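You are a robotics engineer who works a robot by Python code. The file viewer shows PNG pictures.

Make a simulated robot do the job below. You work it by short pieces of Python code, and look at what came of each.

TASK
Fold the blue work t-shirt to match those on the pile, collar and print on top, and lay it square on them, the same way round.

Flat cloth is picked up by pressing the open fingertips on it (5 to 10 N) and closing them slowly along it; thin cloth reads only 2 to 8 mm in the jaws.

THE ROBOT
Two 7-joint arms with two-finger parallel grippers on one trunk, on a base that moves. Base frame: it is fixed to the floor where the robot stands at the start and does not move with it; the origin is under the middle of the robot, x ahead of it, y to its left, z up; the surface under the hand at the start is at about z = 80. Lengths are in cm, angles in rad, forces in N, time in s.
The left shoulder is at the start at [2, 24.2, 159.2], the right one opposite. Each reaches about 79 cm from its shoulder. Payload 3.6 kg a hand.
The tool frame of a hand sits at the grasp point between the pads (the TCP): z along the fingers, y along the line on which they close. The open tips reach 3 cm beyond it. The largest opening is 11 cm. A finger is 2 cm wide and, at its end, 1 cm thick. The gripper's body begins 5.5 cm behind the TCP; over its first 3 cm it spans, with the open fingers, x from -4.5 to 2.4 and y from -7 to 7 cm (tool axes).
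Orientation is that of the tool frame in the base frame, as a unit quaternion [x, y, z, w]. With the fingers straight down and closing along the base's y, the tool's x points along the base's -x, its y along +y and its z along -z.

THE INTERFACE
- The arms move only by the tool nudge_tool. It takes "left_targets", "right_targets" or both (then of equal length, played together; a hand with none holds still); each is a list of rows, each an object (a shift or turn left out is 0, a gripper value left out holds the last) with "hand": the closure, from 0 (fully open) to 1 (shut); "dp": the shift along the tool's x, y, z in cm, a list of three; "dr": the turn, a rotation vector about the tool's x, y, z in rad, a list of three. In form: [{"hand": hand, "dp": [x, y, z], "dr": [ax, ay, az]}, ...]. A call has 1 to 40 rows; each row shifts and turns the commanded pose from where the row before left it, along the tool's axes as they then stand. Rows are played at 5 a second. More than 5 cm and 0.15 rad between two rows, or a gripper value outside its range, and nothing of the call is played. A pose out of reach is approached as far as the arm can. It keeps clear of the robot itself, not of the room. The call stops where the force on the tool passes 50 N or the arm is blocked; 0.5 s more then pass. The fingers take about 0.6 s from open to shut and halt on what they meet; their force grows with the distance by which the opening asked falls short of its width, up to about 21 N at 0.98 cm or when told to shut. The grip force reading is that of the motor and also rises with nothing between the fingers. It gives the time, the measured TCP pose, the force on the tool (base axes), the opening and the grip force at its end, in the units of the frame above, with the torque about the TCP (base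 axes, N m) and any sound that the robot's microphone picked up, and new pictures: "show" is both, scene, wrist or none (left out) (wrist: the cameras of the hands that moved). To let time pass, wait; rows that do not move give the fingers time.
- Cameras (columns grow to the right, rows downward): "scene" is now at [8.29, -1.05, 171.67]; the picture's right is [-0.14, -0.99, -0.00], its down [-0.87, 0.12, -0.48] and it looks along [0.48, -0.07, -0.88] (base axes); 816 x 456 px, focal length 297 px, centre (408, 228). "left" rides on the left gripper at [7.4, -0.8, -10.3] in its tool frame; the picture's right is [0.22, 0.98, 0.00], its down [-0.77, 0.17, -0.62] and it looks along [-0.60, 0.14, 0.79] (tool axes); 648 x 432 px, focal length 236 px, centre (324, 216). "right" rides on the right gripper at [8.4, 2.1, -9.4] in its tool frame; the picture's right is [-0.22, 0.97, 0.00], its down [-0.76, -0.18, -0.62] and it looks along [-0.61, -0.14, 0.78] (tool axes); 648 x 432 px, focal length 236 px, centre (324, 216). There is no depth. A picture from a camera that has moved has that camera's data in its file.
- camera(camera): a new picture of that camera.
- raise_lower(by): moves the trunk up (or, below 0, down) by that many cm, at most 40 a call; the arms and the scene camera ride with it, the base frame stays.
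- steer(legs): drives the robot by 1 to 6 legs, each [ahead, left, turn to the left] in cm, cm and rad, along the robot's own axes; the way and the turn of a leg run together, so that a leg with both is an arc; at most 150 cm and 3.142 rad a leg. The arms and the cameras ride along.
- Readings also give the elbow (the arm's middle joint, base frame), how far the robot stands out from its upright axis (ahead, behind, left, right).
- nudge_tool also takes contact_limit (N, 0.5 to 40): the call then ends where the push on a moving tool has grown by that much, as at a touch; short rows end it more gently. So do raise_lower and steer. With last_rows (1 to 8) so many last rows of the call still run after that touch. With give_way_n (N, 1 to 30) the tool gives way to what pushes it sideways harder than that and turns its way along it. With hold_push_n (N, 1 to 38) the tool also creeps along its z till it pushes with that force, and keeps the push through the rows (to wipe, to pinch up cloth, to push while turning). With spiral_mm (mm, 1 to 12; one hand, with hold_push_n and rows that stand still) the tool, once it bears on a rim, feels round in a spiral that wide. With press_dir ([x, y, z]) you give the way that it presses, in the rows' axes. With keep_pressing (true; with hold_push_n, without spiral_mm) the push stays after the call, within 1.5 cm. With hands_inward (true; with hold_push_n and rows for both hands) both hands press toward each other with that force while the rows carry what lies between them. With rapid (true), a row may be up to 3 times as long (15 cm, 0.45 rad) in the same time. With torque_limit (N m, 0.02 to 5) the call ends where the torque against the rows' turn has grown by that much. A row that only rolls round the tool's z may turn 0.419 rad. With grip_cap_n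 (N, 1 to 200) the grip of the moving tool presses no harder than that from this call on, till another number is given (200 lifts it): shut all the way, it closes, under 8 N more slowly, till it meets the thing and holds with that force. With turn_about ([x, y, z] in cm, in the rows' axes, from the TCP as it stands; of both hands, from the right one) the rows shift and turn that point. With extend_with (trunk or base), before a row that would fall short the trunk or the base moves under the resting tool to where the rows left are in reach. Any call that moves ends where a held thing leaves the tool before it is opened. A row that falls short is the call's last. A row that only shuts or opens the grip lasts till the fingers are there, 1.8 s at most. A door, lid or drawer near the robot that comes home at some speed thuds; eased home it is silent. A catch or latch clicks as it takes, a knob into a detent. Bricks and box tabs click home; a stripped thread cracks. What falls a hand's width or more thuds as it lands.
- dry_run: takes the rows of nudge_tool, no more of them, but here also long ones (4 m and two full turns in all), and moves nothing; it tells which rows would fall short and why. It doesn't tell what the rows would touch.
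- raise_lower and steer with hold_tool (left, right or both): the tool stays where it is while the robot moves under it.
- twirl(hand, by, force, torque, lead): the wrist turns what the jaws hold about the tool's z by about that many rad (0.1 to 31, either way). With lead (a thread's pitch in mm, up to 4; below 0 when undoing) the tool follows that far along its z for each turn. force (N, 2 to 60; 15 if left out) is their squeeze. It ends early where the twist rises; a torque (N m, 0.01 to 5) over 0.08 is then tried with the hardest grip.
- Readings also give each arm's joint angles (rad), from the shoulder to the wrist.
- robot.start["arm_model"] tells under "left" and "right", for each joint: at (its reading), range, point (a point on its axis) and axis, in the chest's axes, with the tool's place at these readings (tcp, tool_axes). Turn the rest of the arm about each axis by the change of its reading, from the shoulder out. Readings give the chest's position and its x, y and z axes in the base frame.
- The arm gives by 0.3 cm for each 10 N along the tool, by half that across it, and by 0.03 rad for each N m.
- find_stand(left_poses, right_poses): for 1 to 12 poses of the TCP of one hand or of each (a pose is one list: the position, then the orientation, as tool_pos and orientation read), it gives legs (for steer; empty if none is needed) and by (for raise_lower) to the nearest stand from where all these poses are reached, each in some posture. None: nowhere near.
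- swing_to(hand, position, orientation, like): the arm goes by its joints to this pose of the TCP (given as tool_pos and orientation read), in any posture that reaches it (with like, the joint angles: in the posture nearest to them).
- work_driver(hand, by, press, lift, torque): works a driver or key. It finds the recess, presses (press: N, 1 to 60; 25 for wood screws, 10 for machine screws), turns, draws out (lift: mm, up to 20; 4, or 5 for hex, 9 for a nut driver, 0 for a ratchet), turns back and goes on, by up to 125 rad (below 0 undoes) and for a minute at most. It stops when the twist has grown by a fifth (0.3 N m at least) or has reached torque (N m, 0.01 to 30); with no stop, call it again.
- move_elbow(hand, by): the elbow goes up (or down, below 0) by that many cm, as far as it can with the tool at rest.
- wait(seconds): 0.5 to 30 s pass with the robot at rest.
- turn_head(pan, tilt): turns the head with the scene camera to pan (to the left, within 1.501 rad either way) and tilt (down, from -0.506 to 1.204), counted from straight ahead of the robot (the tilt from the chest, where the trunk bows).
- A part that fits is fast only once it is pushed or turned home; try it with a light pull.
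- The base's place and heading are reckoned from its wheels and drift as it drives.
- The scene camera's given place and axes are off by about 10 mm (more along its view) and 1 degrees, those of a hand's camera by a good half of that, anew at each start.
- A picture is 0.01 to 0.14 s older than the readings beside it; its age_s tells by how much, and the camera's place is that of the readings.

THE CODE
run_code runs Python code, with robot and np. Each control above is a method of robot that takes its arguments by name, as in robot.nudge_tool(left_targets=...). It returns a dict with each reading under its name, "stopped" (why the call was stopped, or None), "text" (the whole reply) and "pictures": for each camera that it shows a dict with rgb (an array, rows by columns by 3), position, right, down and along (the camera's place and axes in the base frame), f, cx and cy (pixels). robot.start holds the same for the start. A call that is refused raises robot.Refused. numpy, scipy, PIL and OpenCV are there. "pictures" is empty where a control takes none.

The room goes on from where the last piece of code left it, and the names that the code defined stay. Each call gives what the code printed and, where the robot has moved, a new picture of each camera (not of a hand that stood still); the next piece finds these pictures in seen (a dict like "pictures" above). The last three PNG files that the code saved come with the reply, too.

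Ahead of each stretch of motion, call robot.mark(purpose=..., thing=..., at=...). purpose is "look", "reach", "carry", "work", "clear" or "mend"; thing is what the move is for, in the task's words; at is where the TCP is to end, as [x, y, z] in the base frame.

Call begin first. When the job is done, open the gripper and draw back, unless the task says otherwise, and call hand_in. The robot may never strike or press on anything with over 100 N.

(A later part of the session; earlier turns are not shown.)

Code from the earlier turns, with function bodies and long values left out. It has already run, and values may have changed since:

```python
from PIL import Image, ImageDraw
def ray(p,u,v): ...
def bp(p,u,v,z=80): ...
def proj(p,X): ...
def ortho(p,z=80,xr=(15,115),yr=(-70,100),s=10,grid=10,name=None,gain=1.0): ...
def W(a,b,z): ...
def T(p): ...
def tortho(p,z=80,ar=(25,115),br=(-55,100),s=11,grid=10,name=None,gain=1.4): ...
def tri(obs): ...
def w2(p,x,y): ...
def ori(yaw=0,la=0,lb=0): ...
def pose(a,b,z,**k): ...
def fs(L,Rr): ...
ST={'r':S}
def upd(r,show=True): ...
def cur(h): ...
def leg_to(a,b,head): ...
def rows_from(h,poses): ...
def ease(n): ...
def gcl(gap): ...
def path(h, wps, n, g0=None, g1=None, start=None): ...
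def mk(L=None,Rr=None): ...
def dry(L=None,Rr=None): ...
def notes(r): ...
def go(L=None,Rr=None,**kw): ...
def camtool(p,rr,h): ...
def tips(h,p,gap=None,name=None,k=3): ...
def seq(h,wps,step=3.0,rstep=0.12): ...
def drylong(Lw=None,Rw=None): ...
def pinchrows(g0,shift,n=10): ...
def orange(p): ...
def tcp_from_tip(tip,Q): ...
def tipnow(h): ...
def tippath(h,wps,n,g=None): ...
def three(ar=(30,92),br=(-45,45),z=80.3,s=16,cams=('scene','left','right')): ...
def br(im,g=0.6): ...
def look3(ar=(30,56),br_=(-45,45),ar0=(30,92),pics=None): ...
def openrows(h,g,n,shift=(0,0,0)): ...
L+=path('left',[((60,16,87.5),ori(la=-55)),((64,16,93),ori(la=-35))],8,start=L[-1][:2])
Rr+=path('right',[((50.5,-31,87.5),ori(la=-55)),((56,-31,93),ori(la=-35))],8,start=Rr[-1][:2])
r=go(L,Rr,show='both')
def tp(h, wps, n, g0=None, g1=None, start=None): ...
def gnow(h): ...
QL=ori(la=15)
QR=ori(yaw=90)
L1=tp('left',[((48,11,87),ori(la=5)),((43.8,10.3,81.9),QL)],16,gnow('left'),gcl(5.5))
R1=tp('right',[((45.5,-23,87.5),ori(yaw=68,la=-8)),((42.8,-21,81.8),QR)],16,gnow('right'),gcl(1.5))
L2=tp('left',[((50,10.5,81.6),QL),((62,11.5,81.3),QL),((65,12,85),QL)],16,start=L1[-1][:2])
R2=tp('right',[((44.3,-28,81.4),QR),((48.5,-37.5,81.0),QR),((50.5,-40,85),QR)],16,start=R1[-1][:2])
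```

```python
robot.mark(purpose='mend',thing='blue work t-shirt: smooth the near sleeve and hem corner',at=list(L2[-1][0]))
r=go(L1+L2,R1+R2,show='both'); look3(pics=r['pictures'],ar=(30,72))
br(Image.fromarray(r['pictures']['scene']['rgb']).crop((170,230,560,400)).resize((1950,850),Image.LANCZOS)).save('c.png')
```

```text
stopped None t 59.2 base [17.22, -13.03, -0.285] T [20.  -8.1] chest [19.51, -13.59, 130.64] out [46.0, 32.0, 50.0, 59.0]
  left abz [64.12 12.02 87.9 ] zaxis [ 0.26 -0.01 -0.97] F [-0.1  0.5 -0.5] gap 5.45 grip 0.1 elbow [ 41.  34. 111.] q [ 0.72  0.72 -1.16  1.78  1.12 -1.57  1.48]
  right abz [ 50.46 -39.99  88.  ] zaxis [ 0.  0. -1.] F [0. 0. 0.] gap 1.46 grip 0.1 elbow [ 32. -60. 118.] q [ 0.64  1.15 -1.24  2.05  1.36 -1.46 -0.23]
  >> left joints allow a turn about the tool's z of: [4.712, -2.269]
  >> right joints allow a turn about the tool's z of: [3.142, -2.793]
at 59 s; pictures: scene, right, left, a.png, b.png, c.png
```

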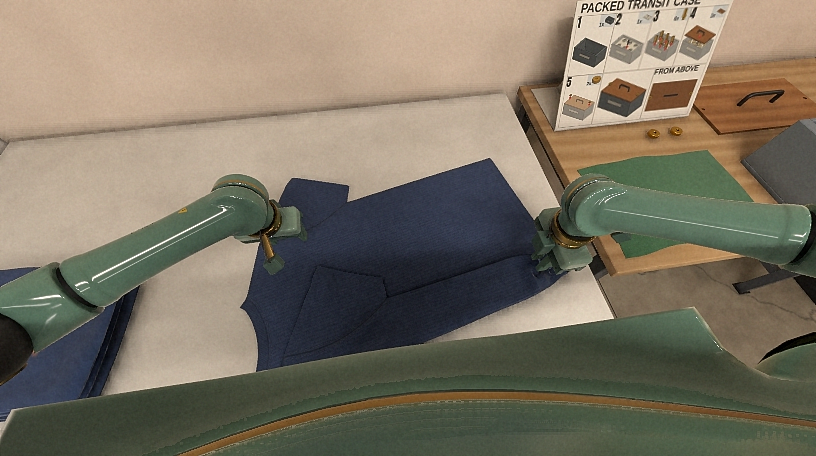

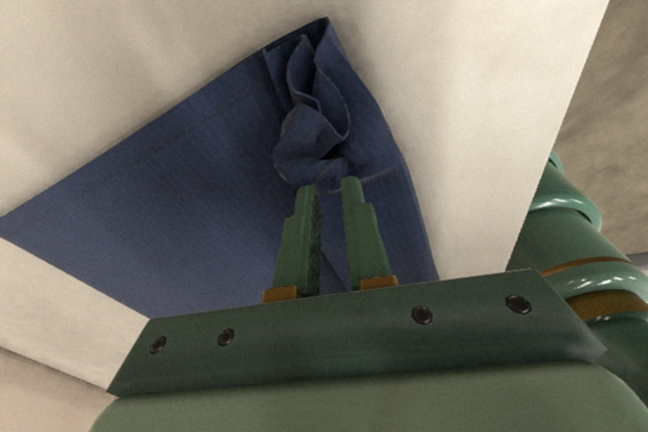

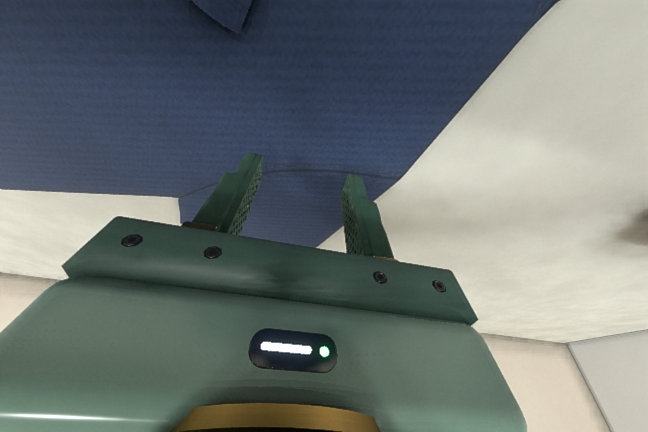

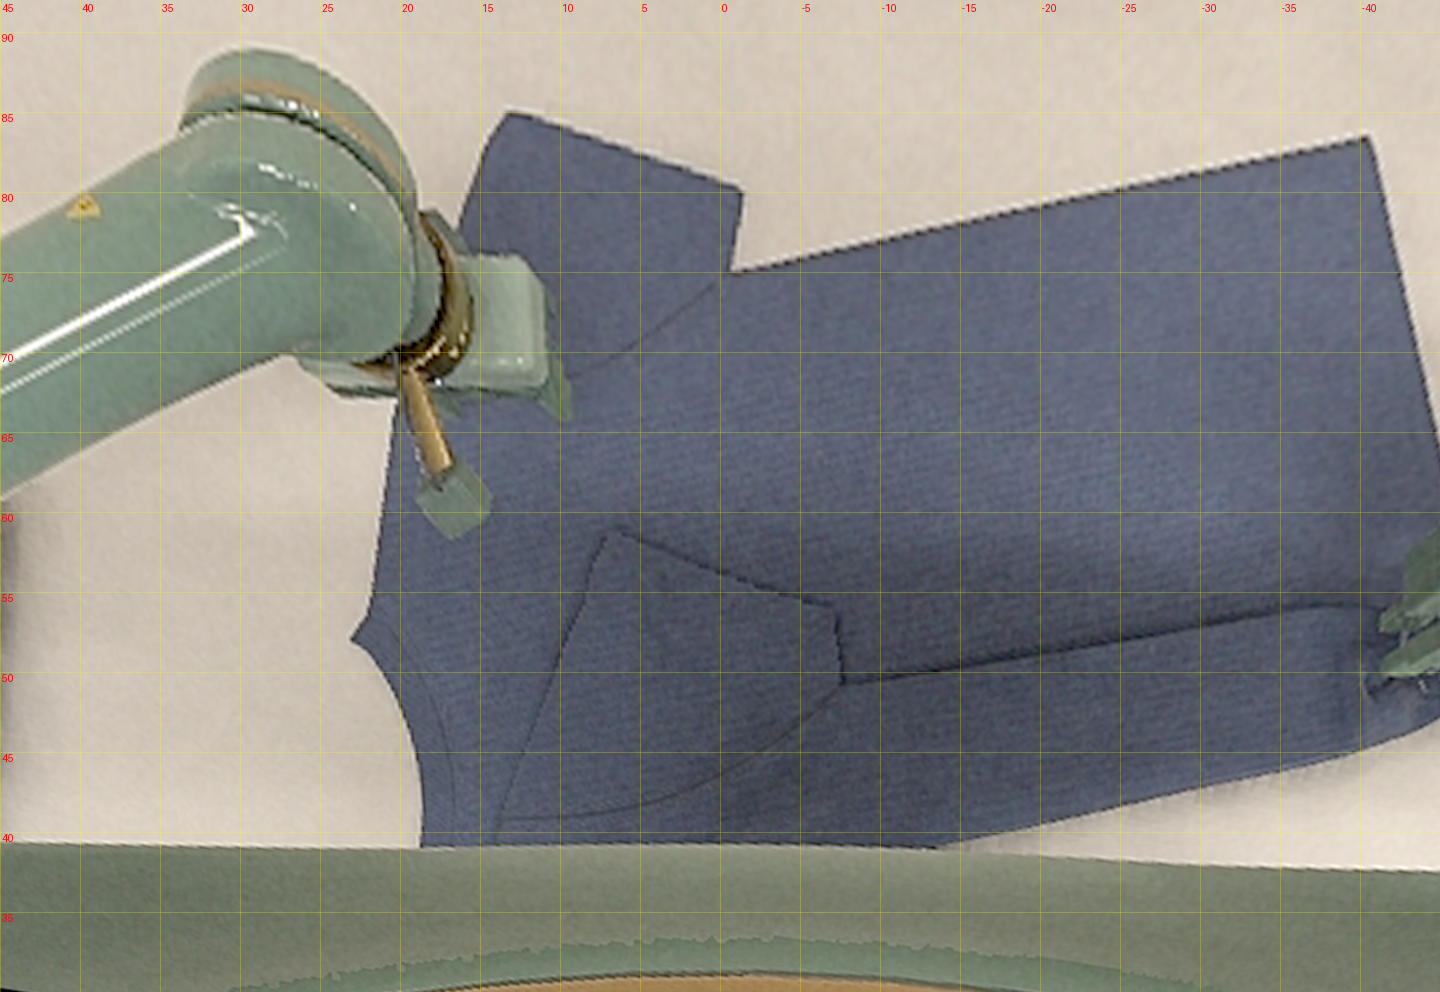

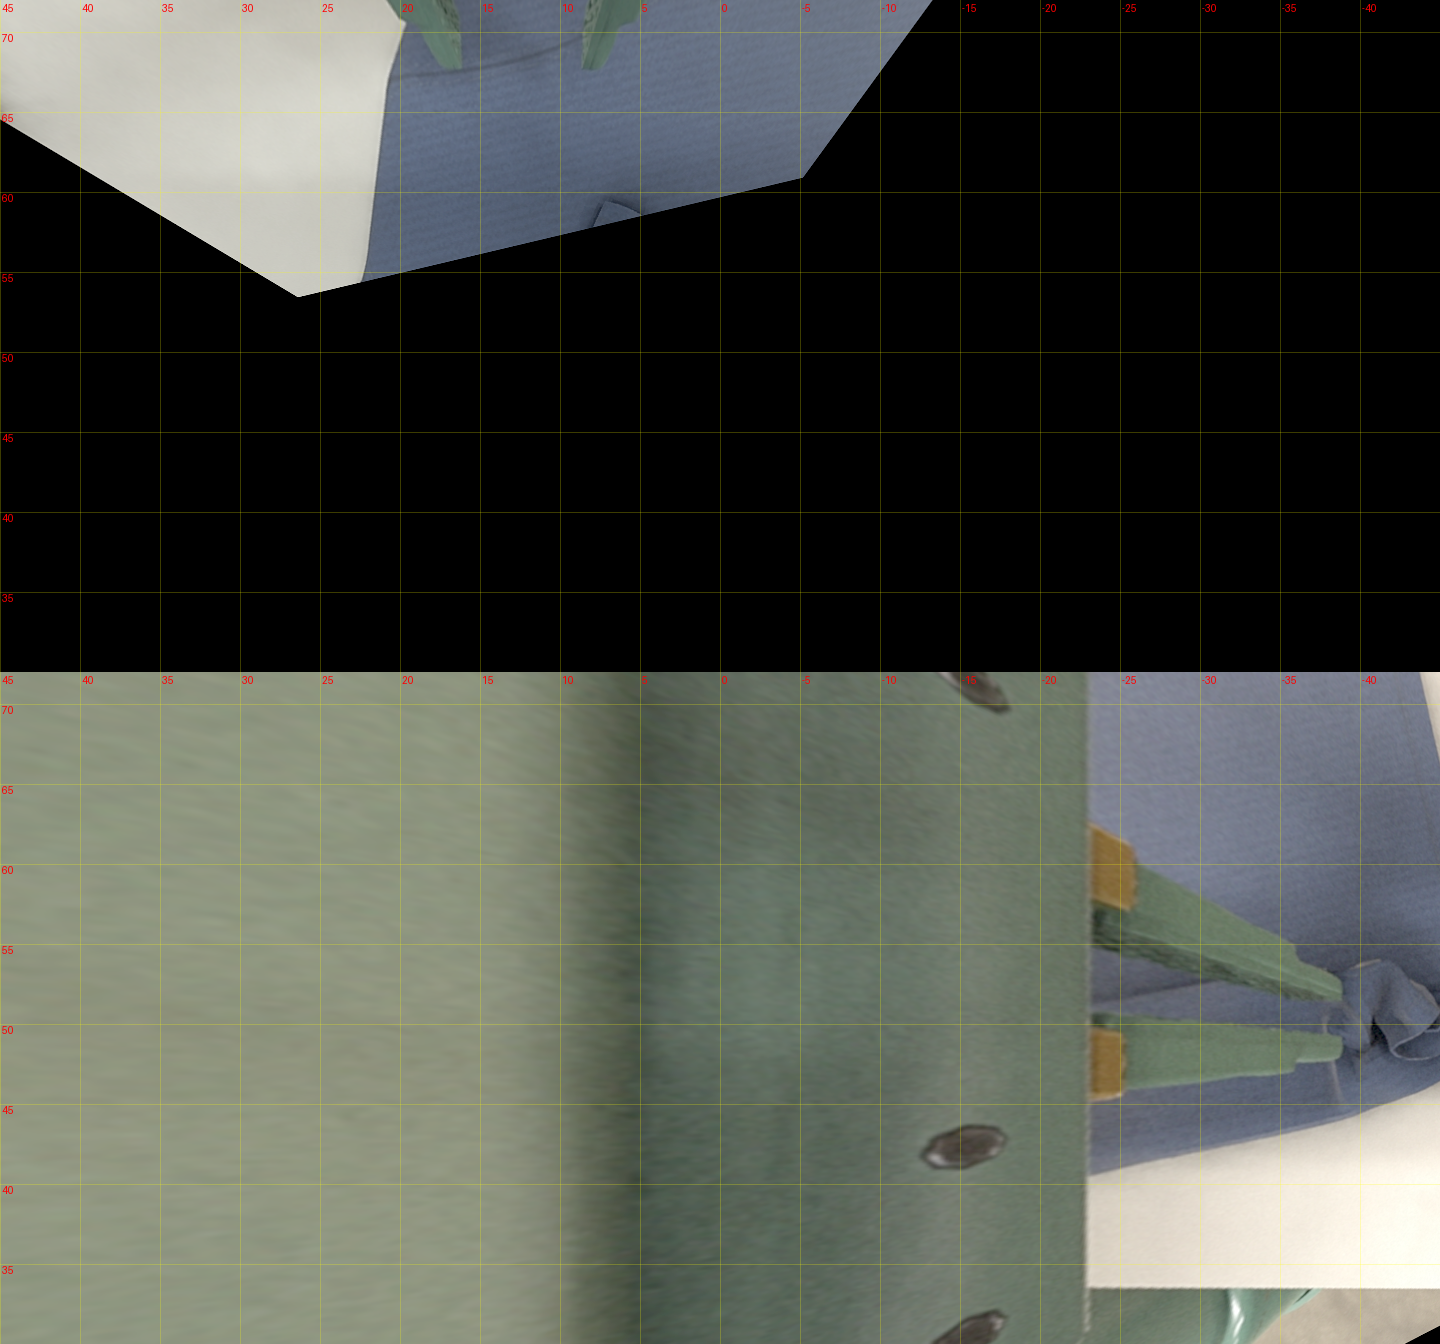

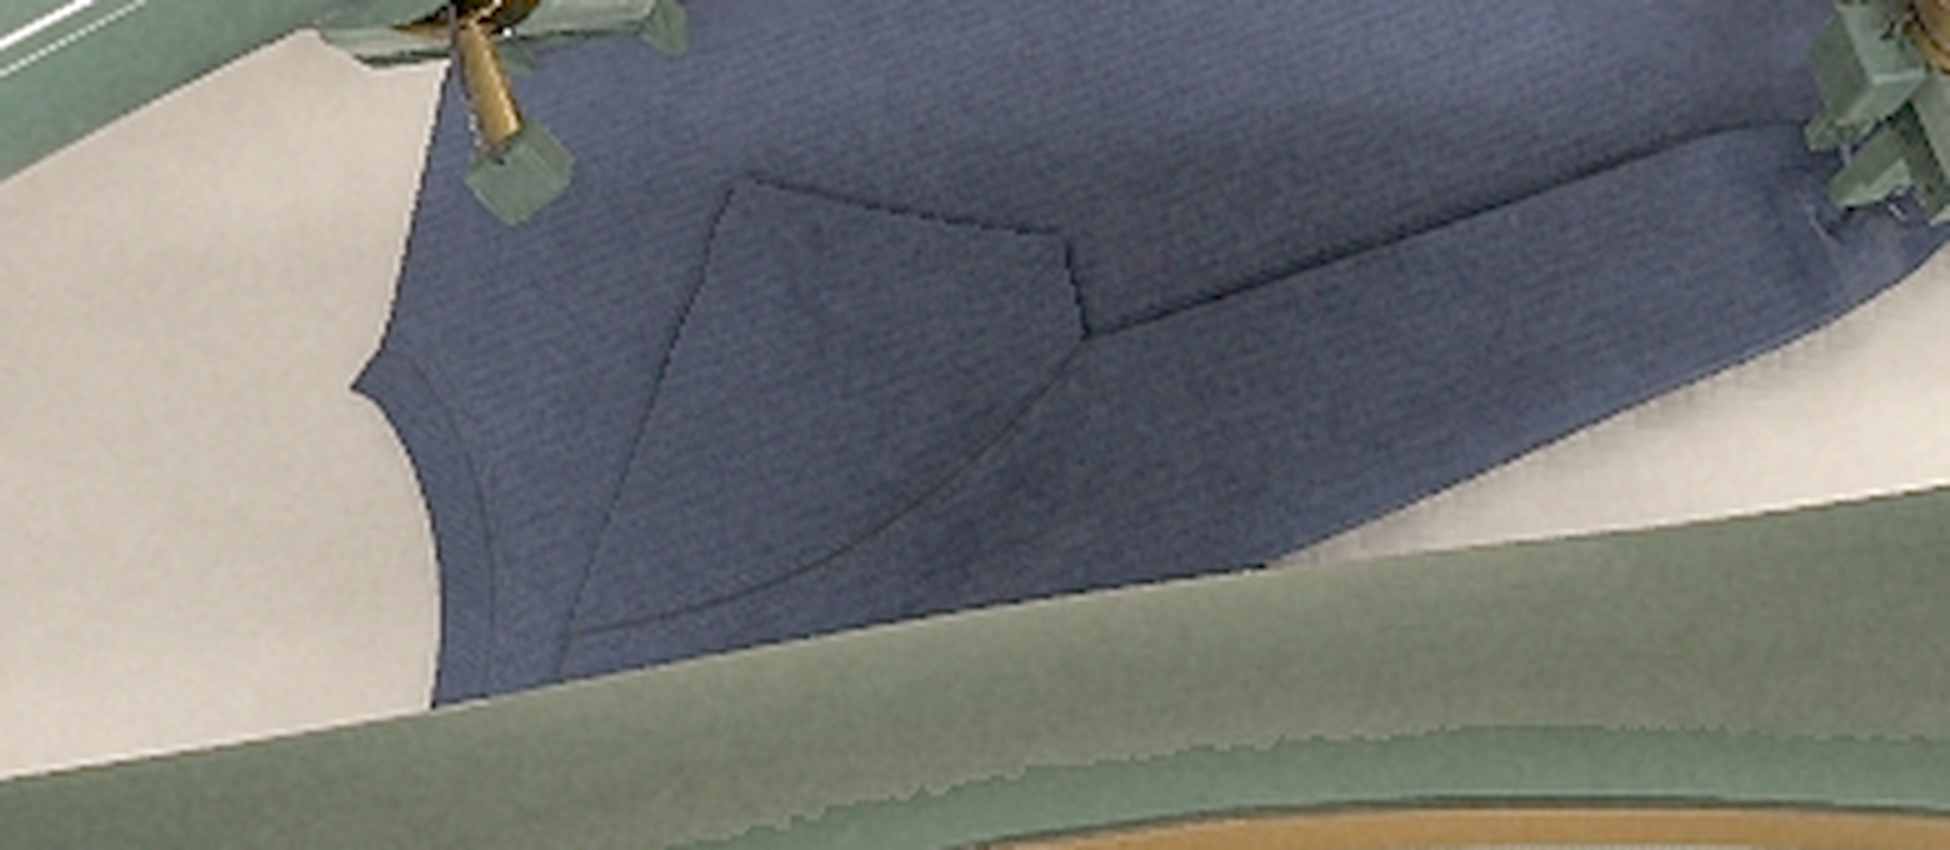

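```python
P7=dict(seen)
br(Image.fromarray(seen['right']['rgb']).crop((230,0,430,220)).resize((1000,1100),Image.BICUBIC),0.5).save('a.png')
tortho(seen['right'],z=81.5,ar=(36,62),br=(-56,-30),s=40,grid=2,gain=1.9,name='b.png')
print(T(seen['right']['position']))
```

```text
[ 48.37316337 -48.44174198  97.29      ]
at 59 s; pictures: a.png, b.png
```

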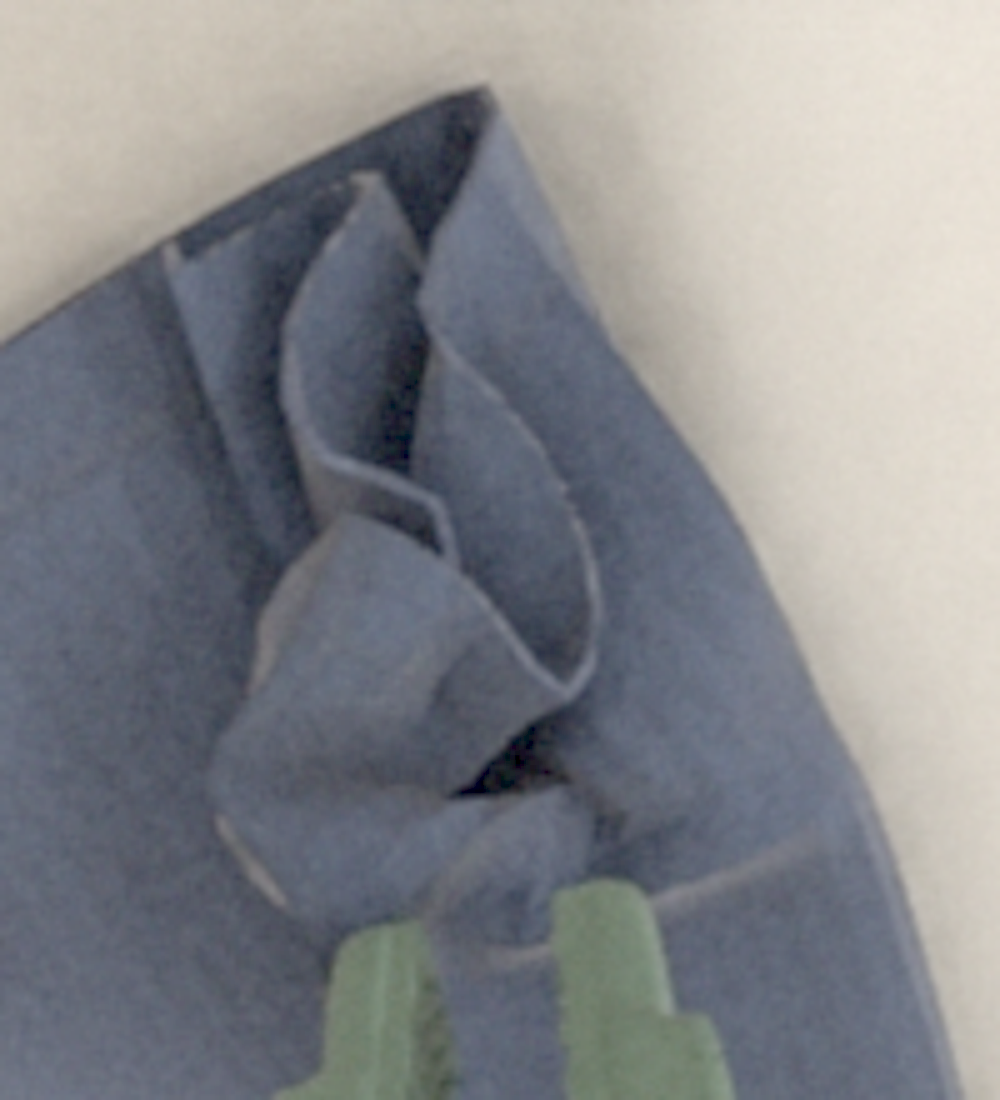

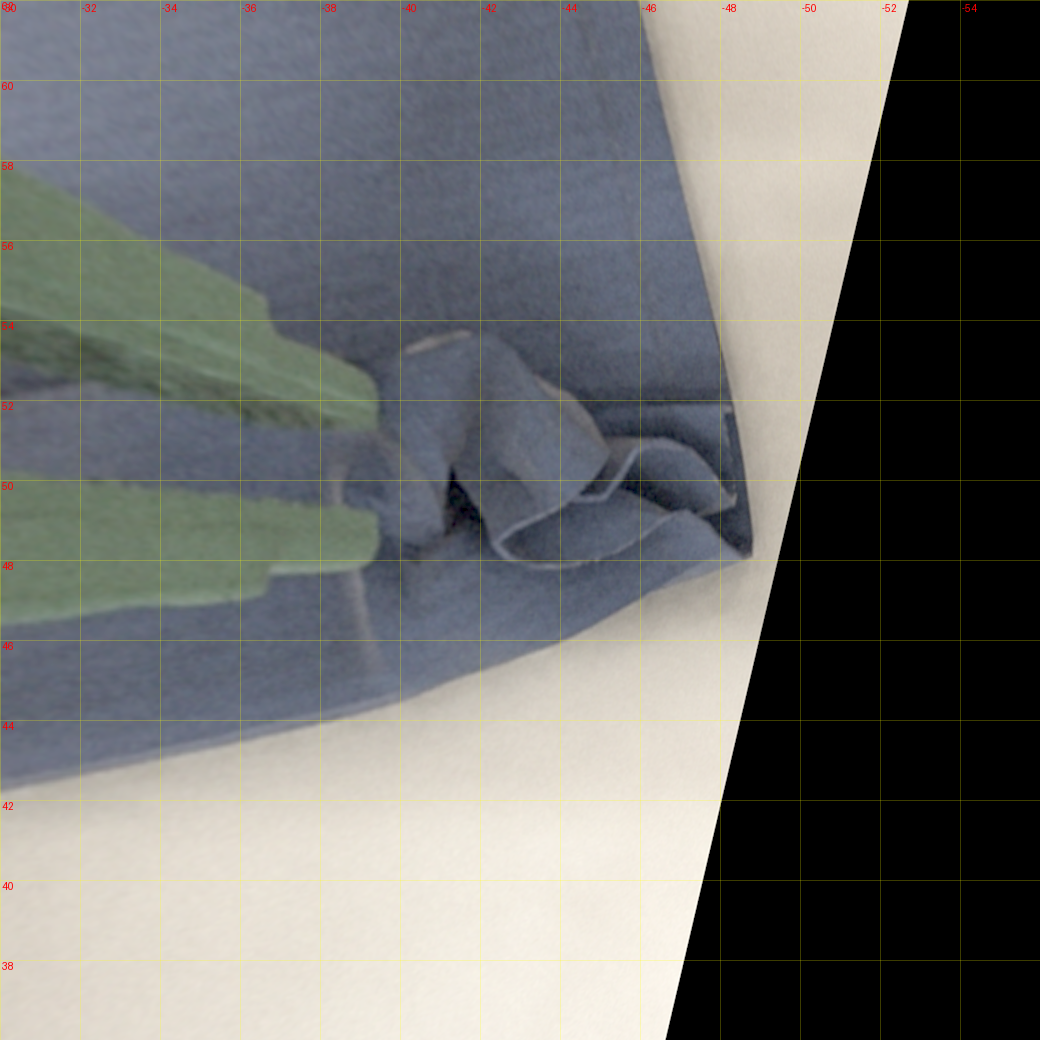

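```python
robot.mark(purpose='mend',thing='blue work t-shirt: pull the curled hem corner flat',at=list(W(49,-43.3,85)))
L=tp('left',[((56,0,86.5),ori(la=8)),((46.5,-14,83),ori())],12)
Rr=tp('right',[((49.3,-43.6,85.3),ori(yaw=95))],12,gnow('right'),gcl(3.6))
d=dry(L,Rr)
if 'every row' in d['text']:
    r=go(L,Rr,show='both'); P8=r['pictures']
    br(Image.fromarray(P8['right']['rgb']).crop((230,30,430,250)).resize((1000,1100),Image.BICUBIC),0.5).save('a.png')
    tortho(P8['right'],z=81.5,ar=(36,62),br=(-56,-30),s=40,grid=2,gain=1.9,name='b.png')
    print(T(P8['right']['position']))
```

```text
every row is in reach
stopped None t 62.4 base [17.22, -13.03, -0.285] T [20.  -8.1] chest [19.5, -13.61, 130.64] out [36.0, 32.0, 30.0, 60.0]
  left abz [ 46.59 -13.99  85.88] zaxis [ 0.    0.01 -1.  ] F [ 0.3 -0.   0. ] gap 5.45 grip 0.1 elbow [ 42.  14. 105.] q [ 0.64  0.05 -1.42  1.64  1.28 -2.06  2.17]
  right abz [ 49.31 -43.67  88.25] zaxis [-0.  0. -1.] F [0.1 0.2 0.3] gap 3.59 grip 0.1 elbow [ 30. -61. 121.] q [ 0.61  1.26 -1.23  2.04  1.37 -1.35 -0.44]
  >> left joints allow a turn about the tool's z of: [5.236, -1.047]
  >> right joints allow a turn about the tool's z of: [3.491, -2.443]
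[ 48.05108831 -52.29084157  97.52      ]
at 62 s; pictures: scene, right, left, a.png, b.png
```

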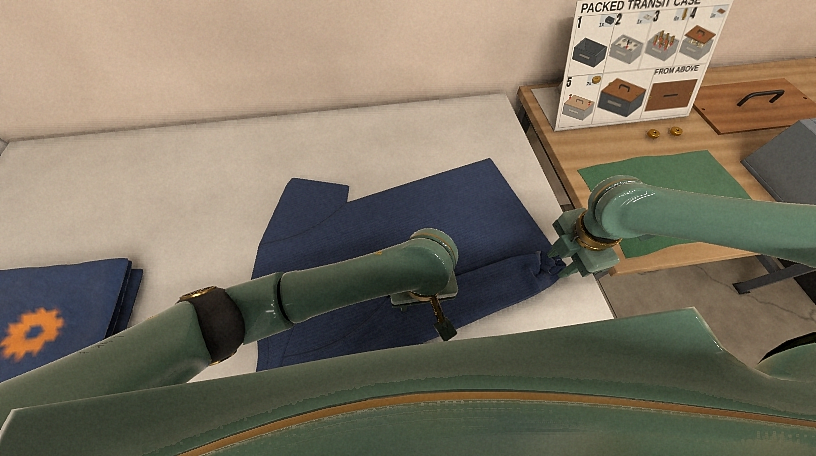

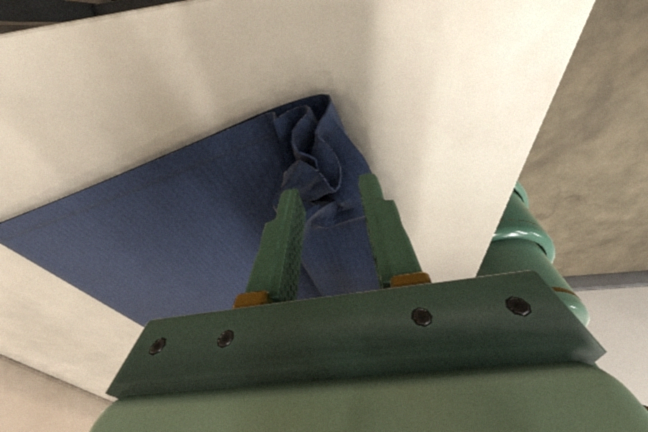

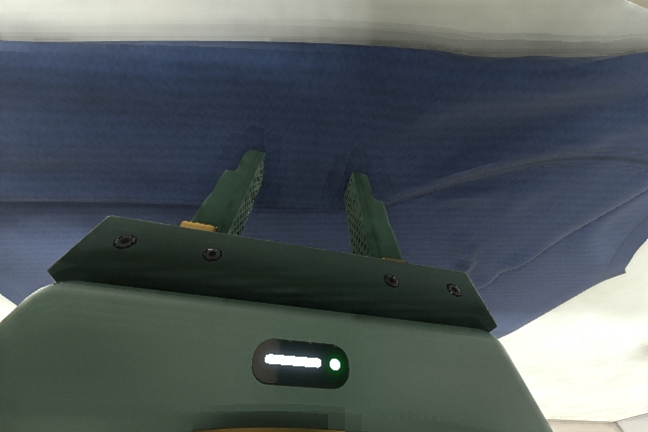

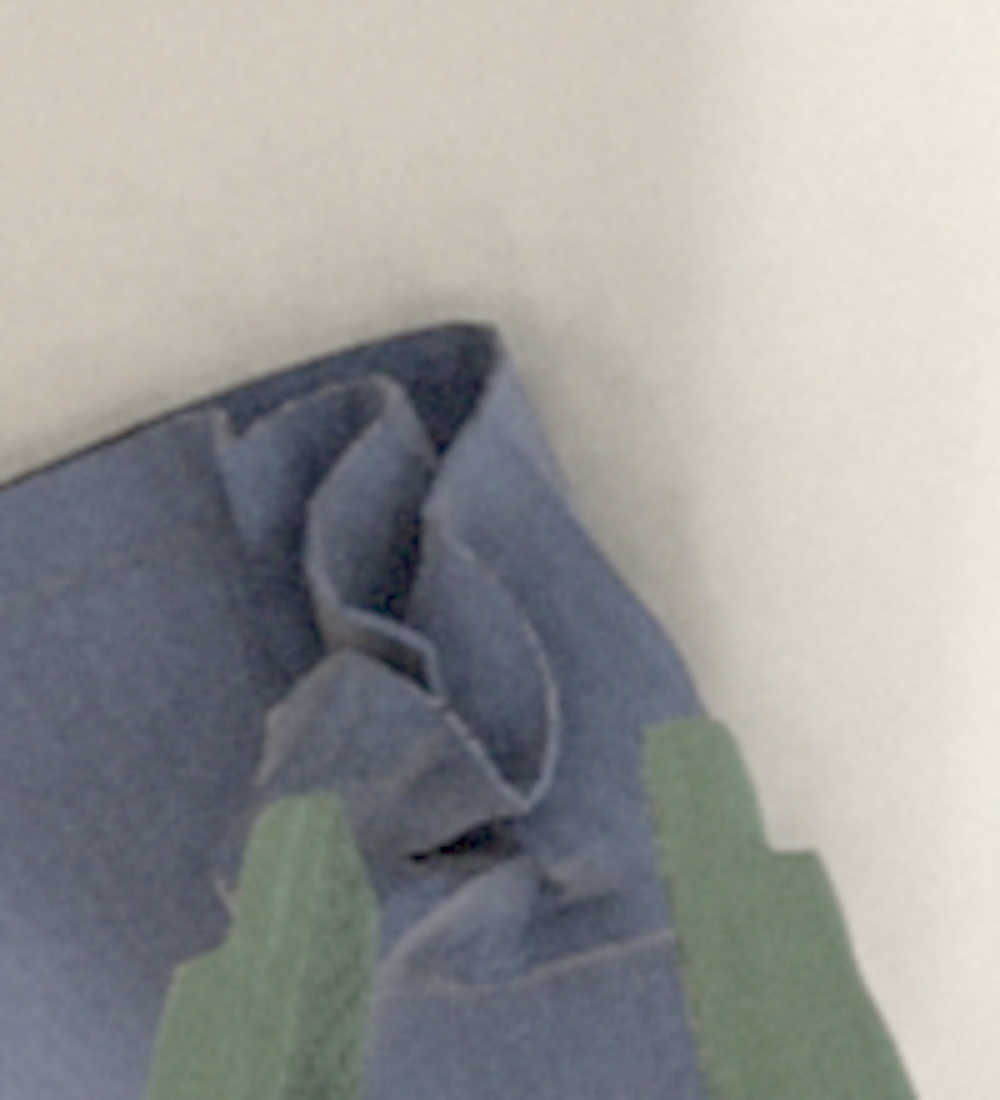

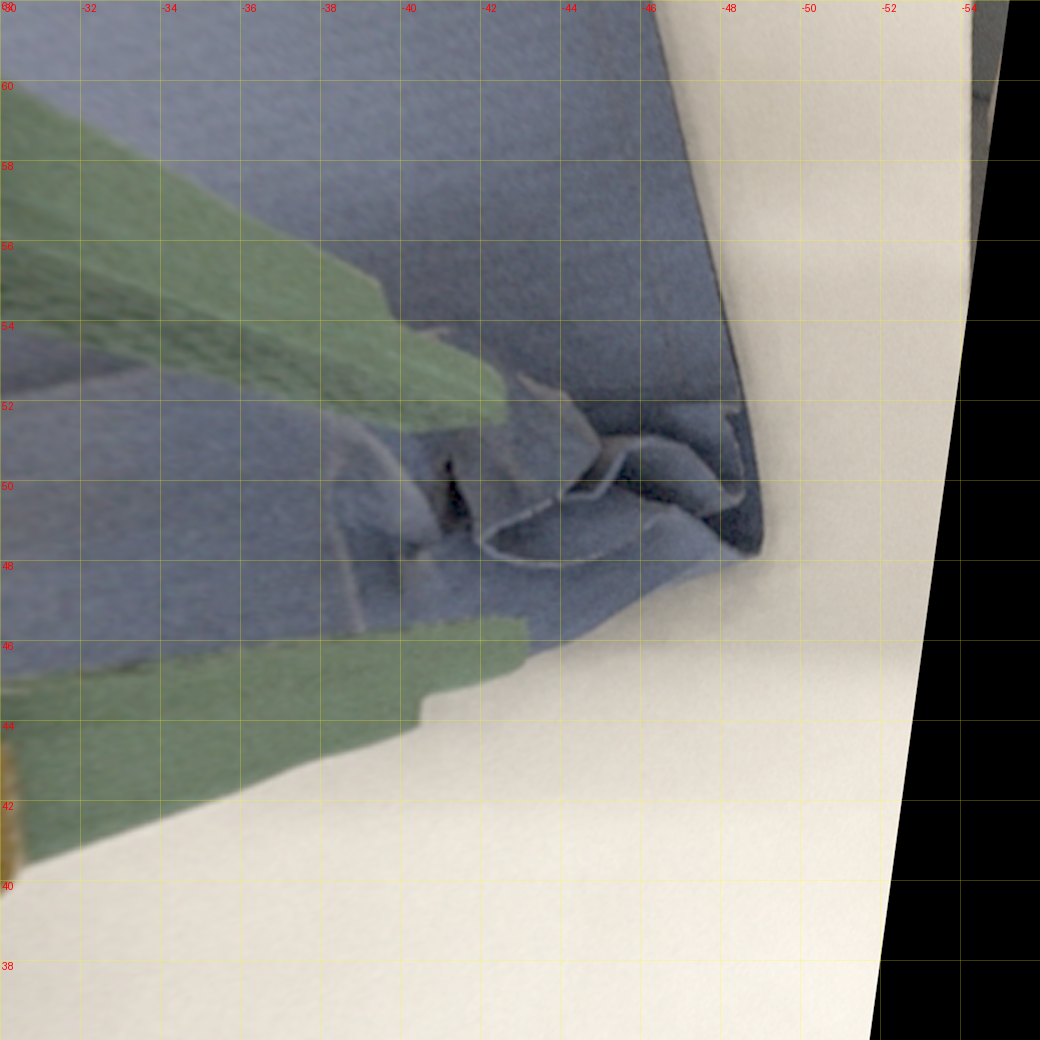

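```python
r=go(tp('left',[((46.5,-14,81.3),ori())],4),tp('right',[((49.5,-43.4,81.9),ori(yaw=95))],4,gnow('right'),gcl(3.2)))
r=upd(robot.nudge_tool(left_targets=[{'dp':[0,0,0]}]*5,hold_push_n=4,keep_pressing=True));notes(r)
g0=gnow('right')
r=upd(robot.nudge_tool(right_targets=[{'hand':g0+(1-g0)*(i+1)/4} for i in range(4)]));notes(r)
```

```text
stopped None t 63.6 base [17.22, -13.03, -0.285] T [20.  -8.1] chest [19.51, -13.6, 130.64] out [36.0, 32.0, 30.0, 59.0]
  left abz [ 46.52 -14.02  84.27] zaxis [-0. -0. -1.] F [ 0.1 -0.2  0. ] gap 5.45 grip 0.0 elbow [ 42.  15. 104.] q [ 0.62  0.05 -1.43  1.6   1.22 -1.99  2.12]
  right abz [ 49.47 -43.32  84.88] zaxis [ 0.01 -0.01 -1.  ] F [0.5 0.2 0. ] gap 3.27 grip 0.0 elbow [ 31. -60. 119.] q [ 0.56  1.19 -1.25  1.95  1.28 -1.3  -0.45]
  >> left joints allow a turn about the tool's z of: [5.236, -1.047]
  >> right joints allow a turn about the tool's z of: [3.491, -2.618]
stopped None t 65.1 base [17.22, -13.03, -0.285] T [20.  -8.1] chest [19.49, -13.6, 130.65] out [36.0, 32.0, 30.0, 59.0]
  left abz [ 46.51 -14.06  83.63] zaxis [-0. -0. -1.] F [-0.1  0.2  1.7] gap 5.45 grip 0.0 elbow [ 42.  15. 104.] q [ 0.62  0.05 -1.44  1.58  1.2  -1.96  2.1 ]
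  right abz [ 49.48 -43.33  84.88] zaxis [ 0.01 -0.01 -1.  ] F [0.2 0.1 0.2] gap 3.27 grip 0.1 elbow [ 31. -60. 119.] q [ 0.56  1.19 -1.25  1.95  1.28 -1.3  -0.45]
  >> left joints allow a turn about the tool's z of: [5.236, -1.047]
stopped None t 75.8 base [17.22, -13.03, -0.285] T [20.  -8.1] chest [19.49, -13.59, 130.64] out [36.0, 32.0, 30.0, 59.0]
  left abz [ 46.48 -14.06  83.6 ] zaxis [-0. -0. -1.] F [-0.5  0.6  3.1] gap 5.45 grip 0.0 elbow [ 42.  14. 104.] q [ 0.61  0.05 -1.44  1.57  1.2  -1.96  2.1 ]
  right abz [ 49.44 -43.4   84.85] zaxis [ 0.01 -0.   -1.  ] F [0.2 0.3 0.2] gap 0.27 grip 15.1 elbow [ 31. -60. 119.] q [ 0.56  1.19 -1.25  1.95  1.28 -1.3  -0.46]
  >> right joints allow a turn about the tool's z of: [3.491, -2.618]
at 76 s; pictures: scene, right, left
```

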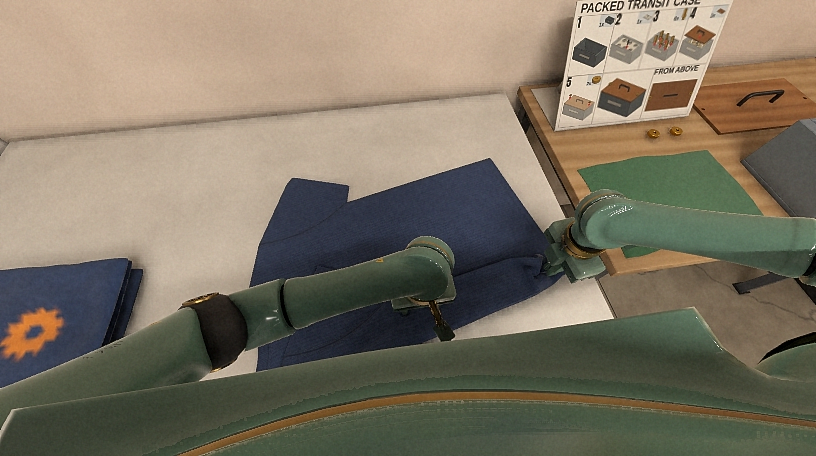

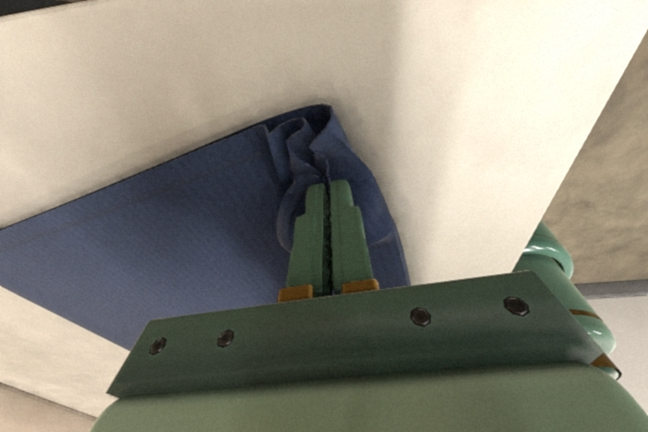

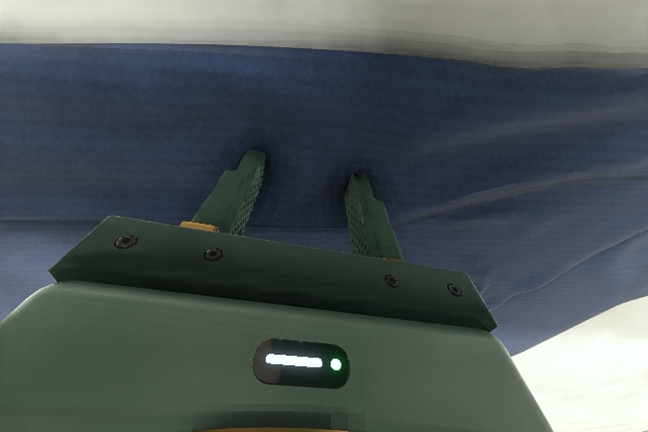

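```python
Rr=tp('right',[((50.2,-45,85),ori(yaw=90)),((53,-46,84.5),ori(yaw=80))],8)
r=go(None,Rr,show='both',contact_limit=6); P9=r['pictures']
br(Image.fromarray(P9['right']['rgb']).crop((220,30,440,280)).resize((880,1000),Image.BICUBIC),0.5).save('a.png')
br(Image.fromarray(P9['scene']['rgb']).crop((480,210,600,310)).resize((1200,1000),Image.BICUBIC),0.5).save('b.png')
```

```text
stopped None t 79.2 base [17.22, -13.03, -0.285] T [20.  -8.1] chest [19.5, -13.6, 130.64] out [40.0, 32.0, 30.0, 59.0]
  left abz [ 46.49 -14.06  83.6 ] zaxis [-0. -0. -1.] F [-0.5  0.6  3.2] gap 5.45 grip 0.1 elbow [ 42.  14. 104.] q [ 0.61  0.05 -1.44  1.57  1.2  -1.96  2.1 ]
  right abz [ 53.03 -45.97  87.56] zaxis [-0.01  0.   -1.  ] F [-0.1 -0.2  0.1] gap 0.27 grip 14.9 elbow [ 32. -60. 120.] q [ 0.64  1.2  -1.19  1.87  1.46 -1.36 -0.32]
  >> right joints allow a turn about the tool's z of: [3.316, -2.618]
at 79 s; pictures: scene, right, a.png, b.png
```

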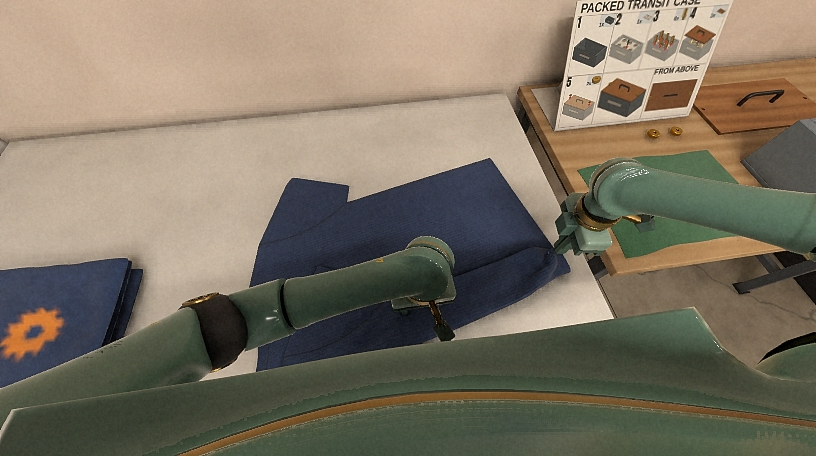

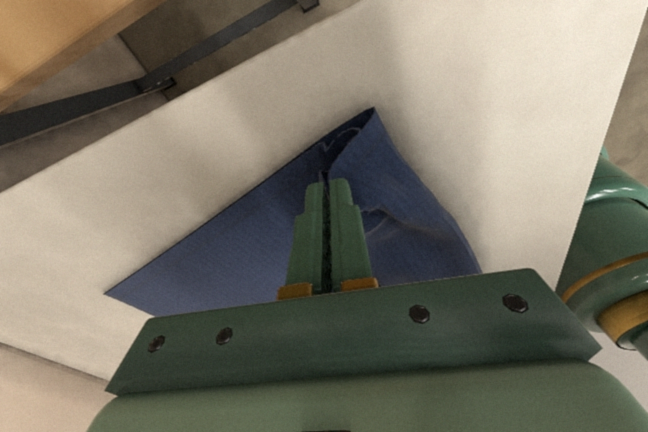

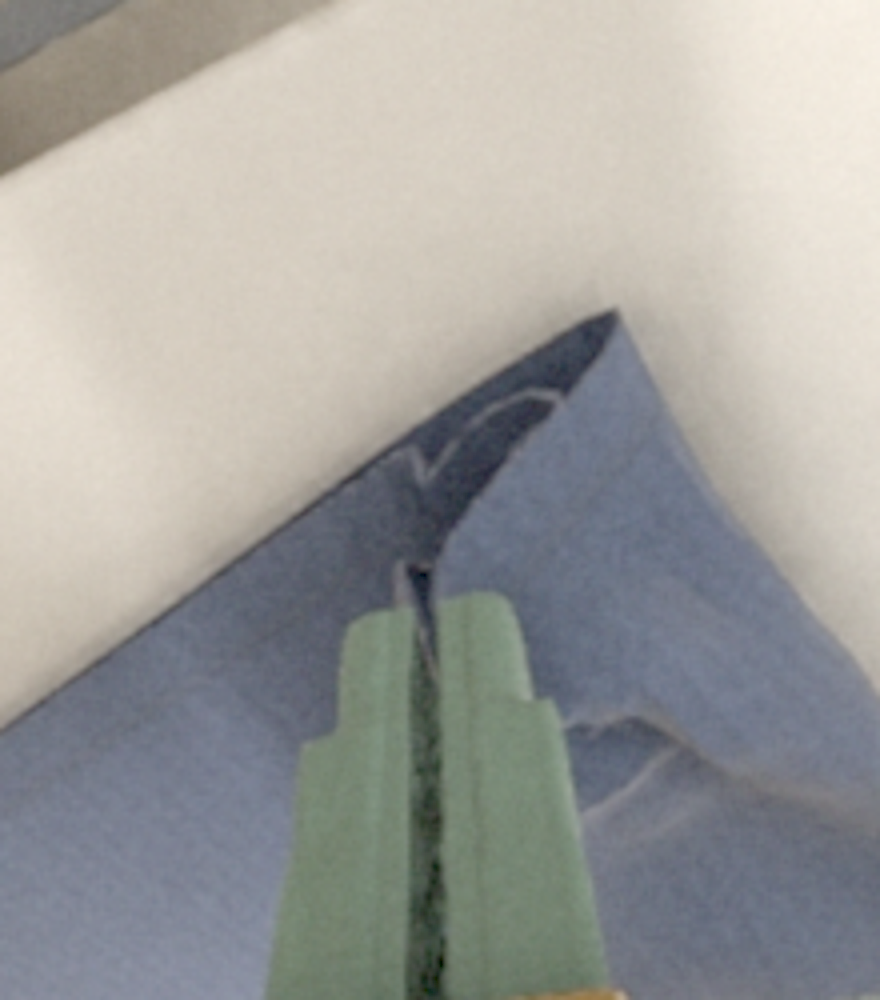

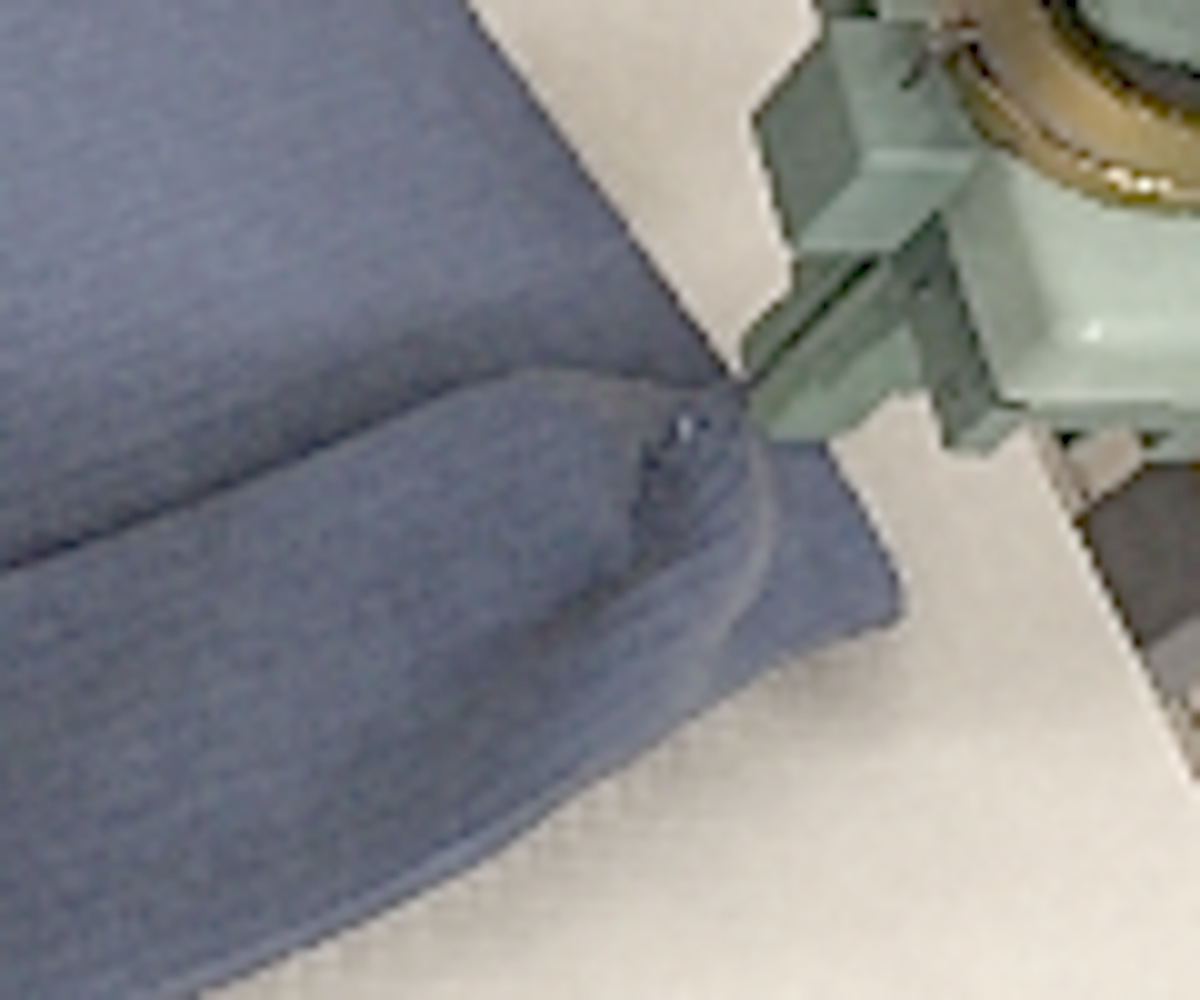

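```python
Rr=tp('right',[((54.6,-47.4,82.2),ori(yaw=80))],4)
Rr+=[(Rr[-1][0],Rr[-1][1],gcl(g)) for g in(1.5,3.0)]
Rr+=tp('right',[((56.5,-47.5,84),ori(yaw=85)),((59,-45,88),ori(yaw=90))],6,start=Rr[-1][:2])
r=go(None,Rr,show='both'); P9=r['pictures']
br(Image.fromarray(P9['right']['rgb']).crop((300,30,560,280)).resize((1040,1000),Image.BICUBIC),0.5).save('a.png')
br(Image.fromarray(P9['scene']['rgb']).crop((480,210,600,310)).resize((1200,1000),Image.BICUBIC),0.5).save('b.png')
```

```text
stopped None t 82.4 base [17.22, -13.03, -0.285] T [20.  -8.1] chest [19.49, -13.59, 130.64] out [45.0, 32.0, 30.0, 58.0]
  left abz [ 46.49 -14.06  83.6 ] zaxis [-0. -0. -1.] F [-0.2  0.5  3.3] gap 5.45 grip 0.1 elbow [ 42.  14. 104.] q [ 0.61  0.05 -1.44  1.57  1.2  -1.96  2.1 ]
  right abz [ 58.97 -45.02  90.99] zaxis [ 0.01  0.   -1.  ] F [ 0.4 -0.2 -0.3] gap 2.97 grip 0.0 elbow [ 35. -59. 119.] q [ 0.79  1.1  -1.16  1.77  1.59 -1.53 -0.48]
  >> right joints allow a turn about the tool's z of: [3.491, -2.443]
at 82 s; pictures: scene, right, a.png, b.png
```

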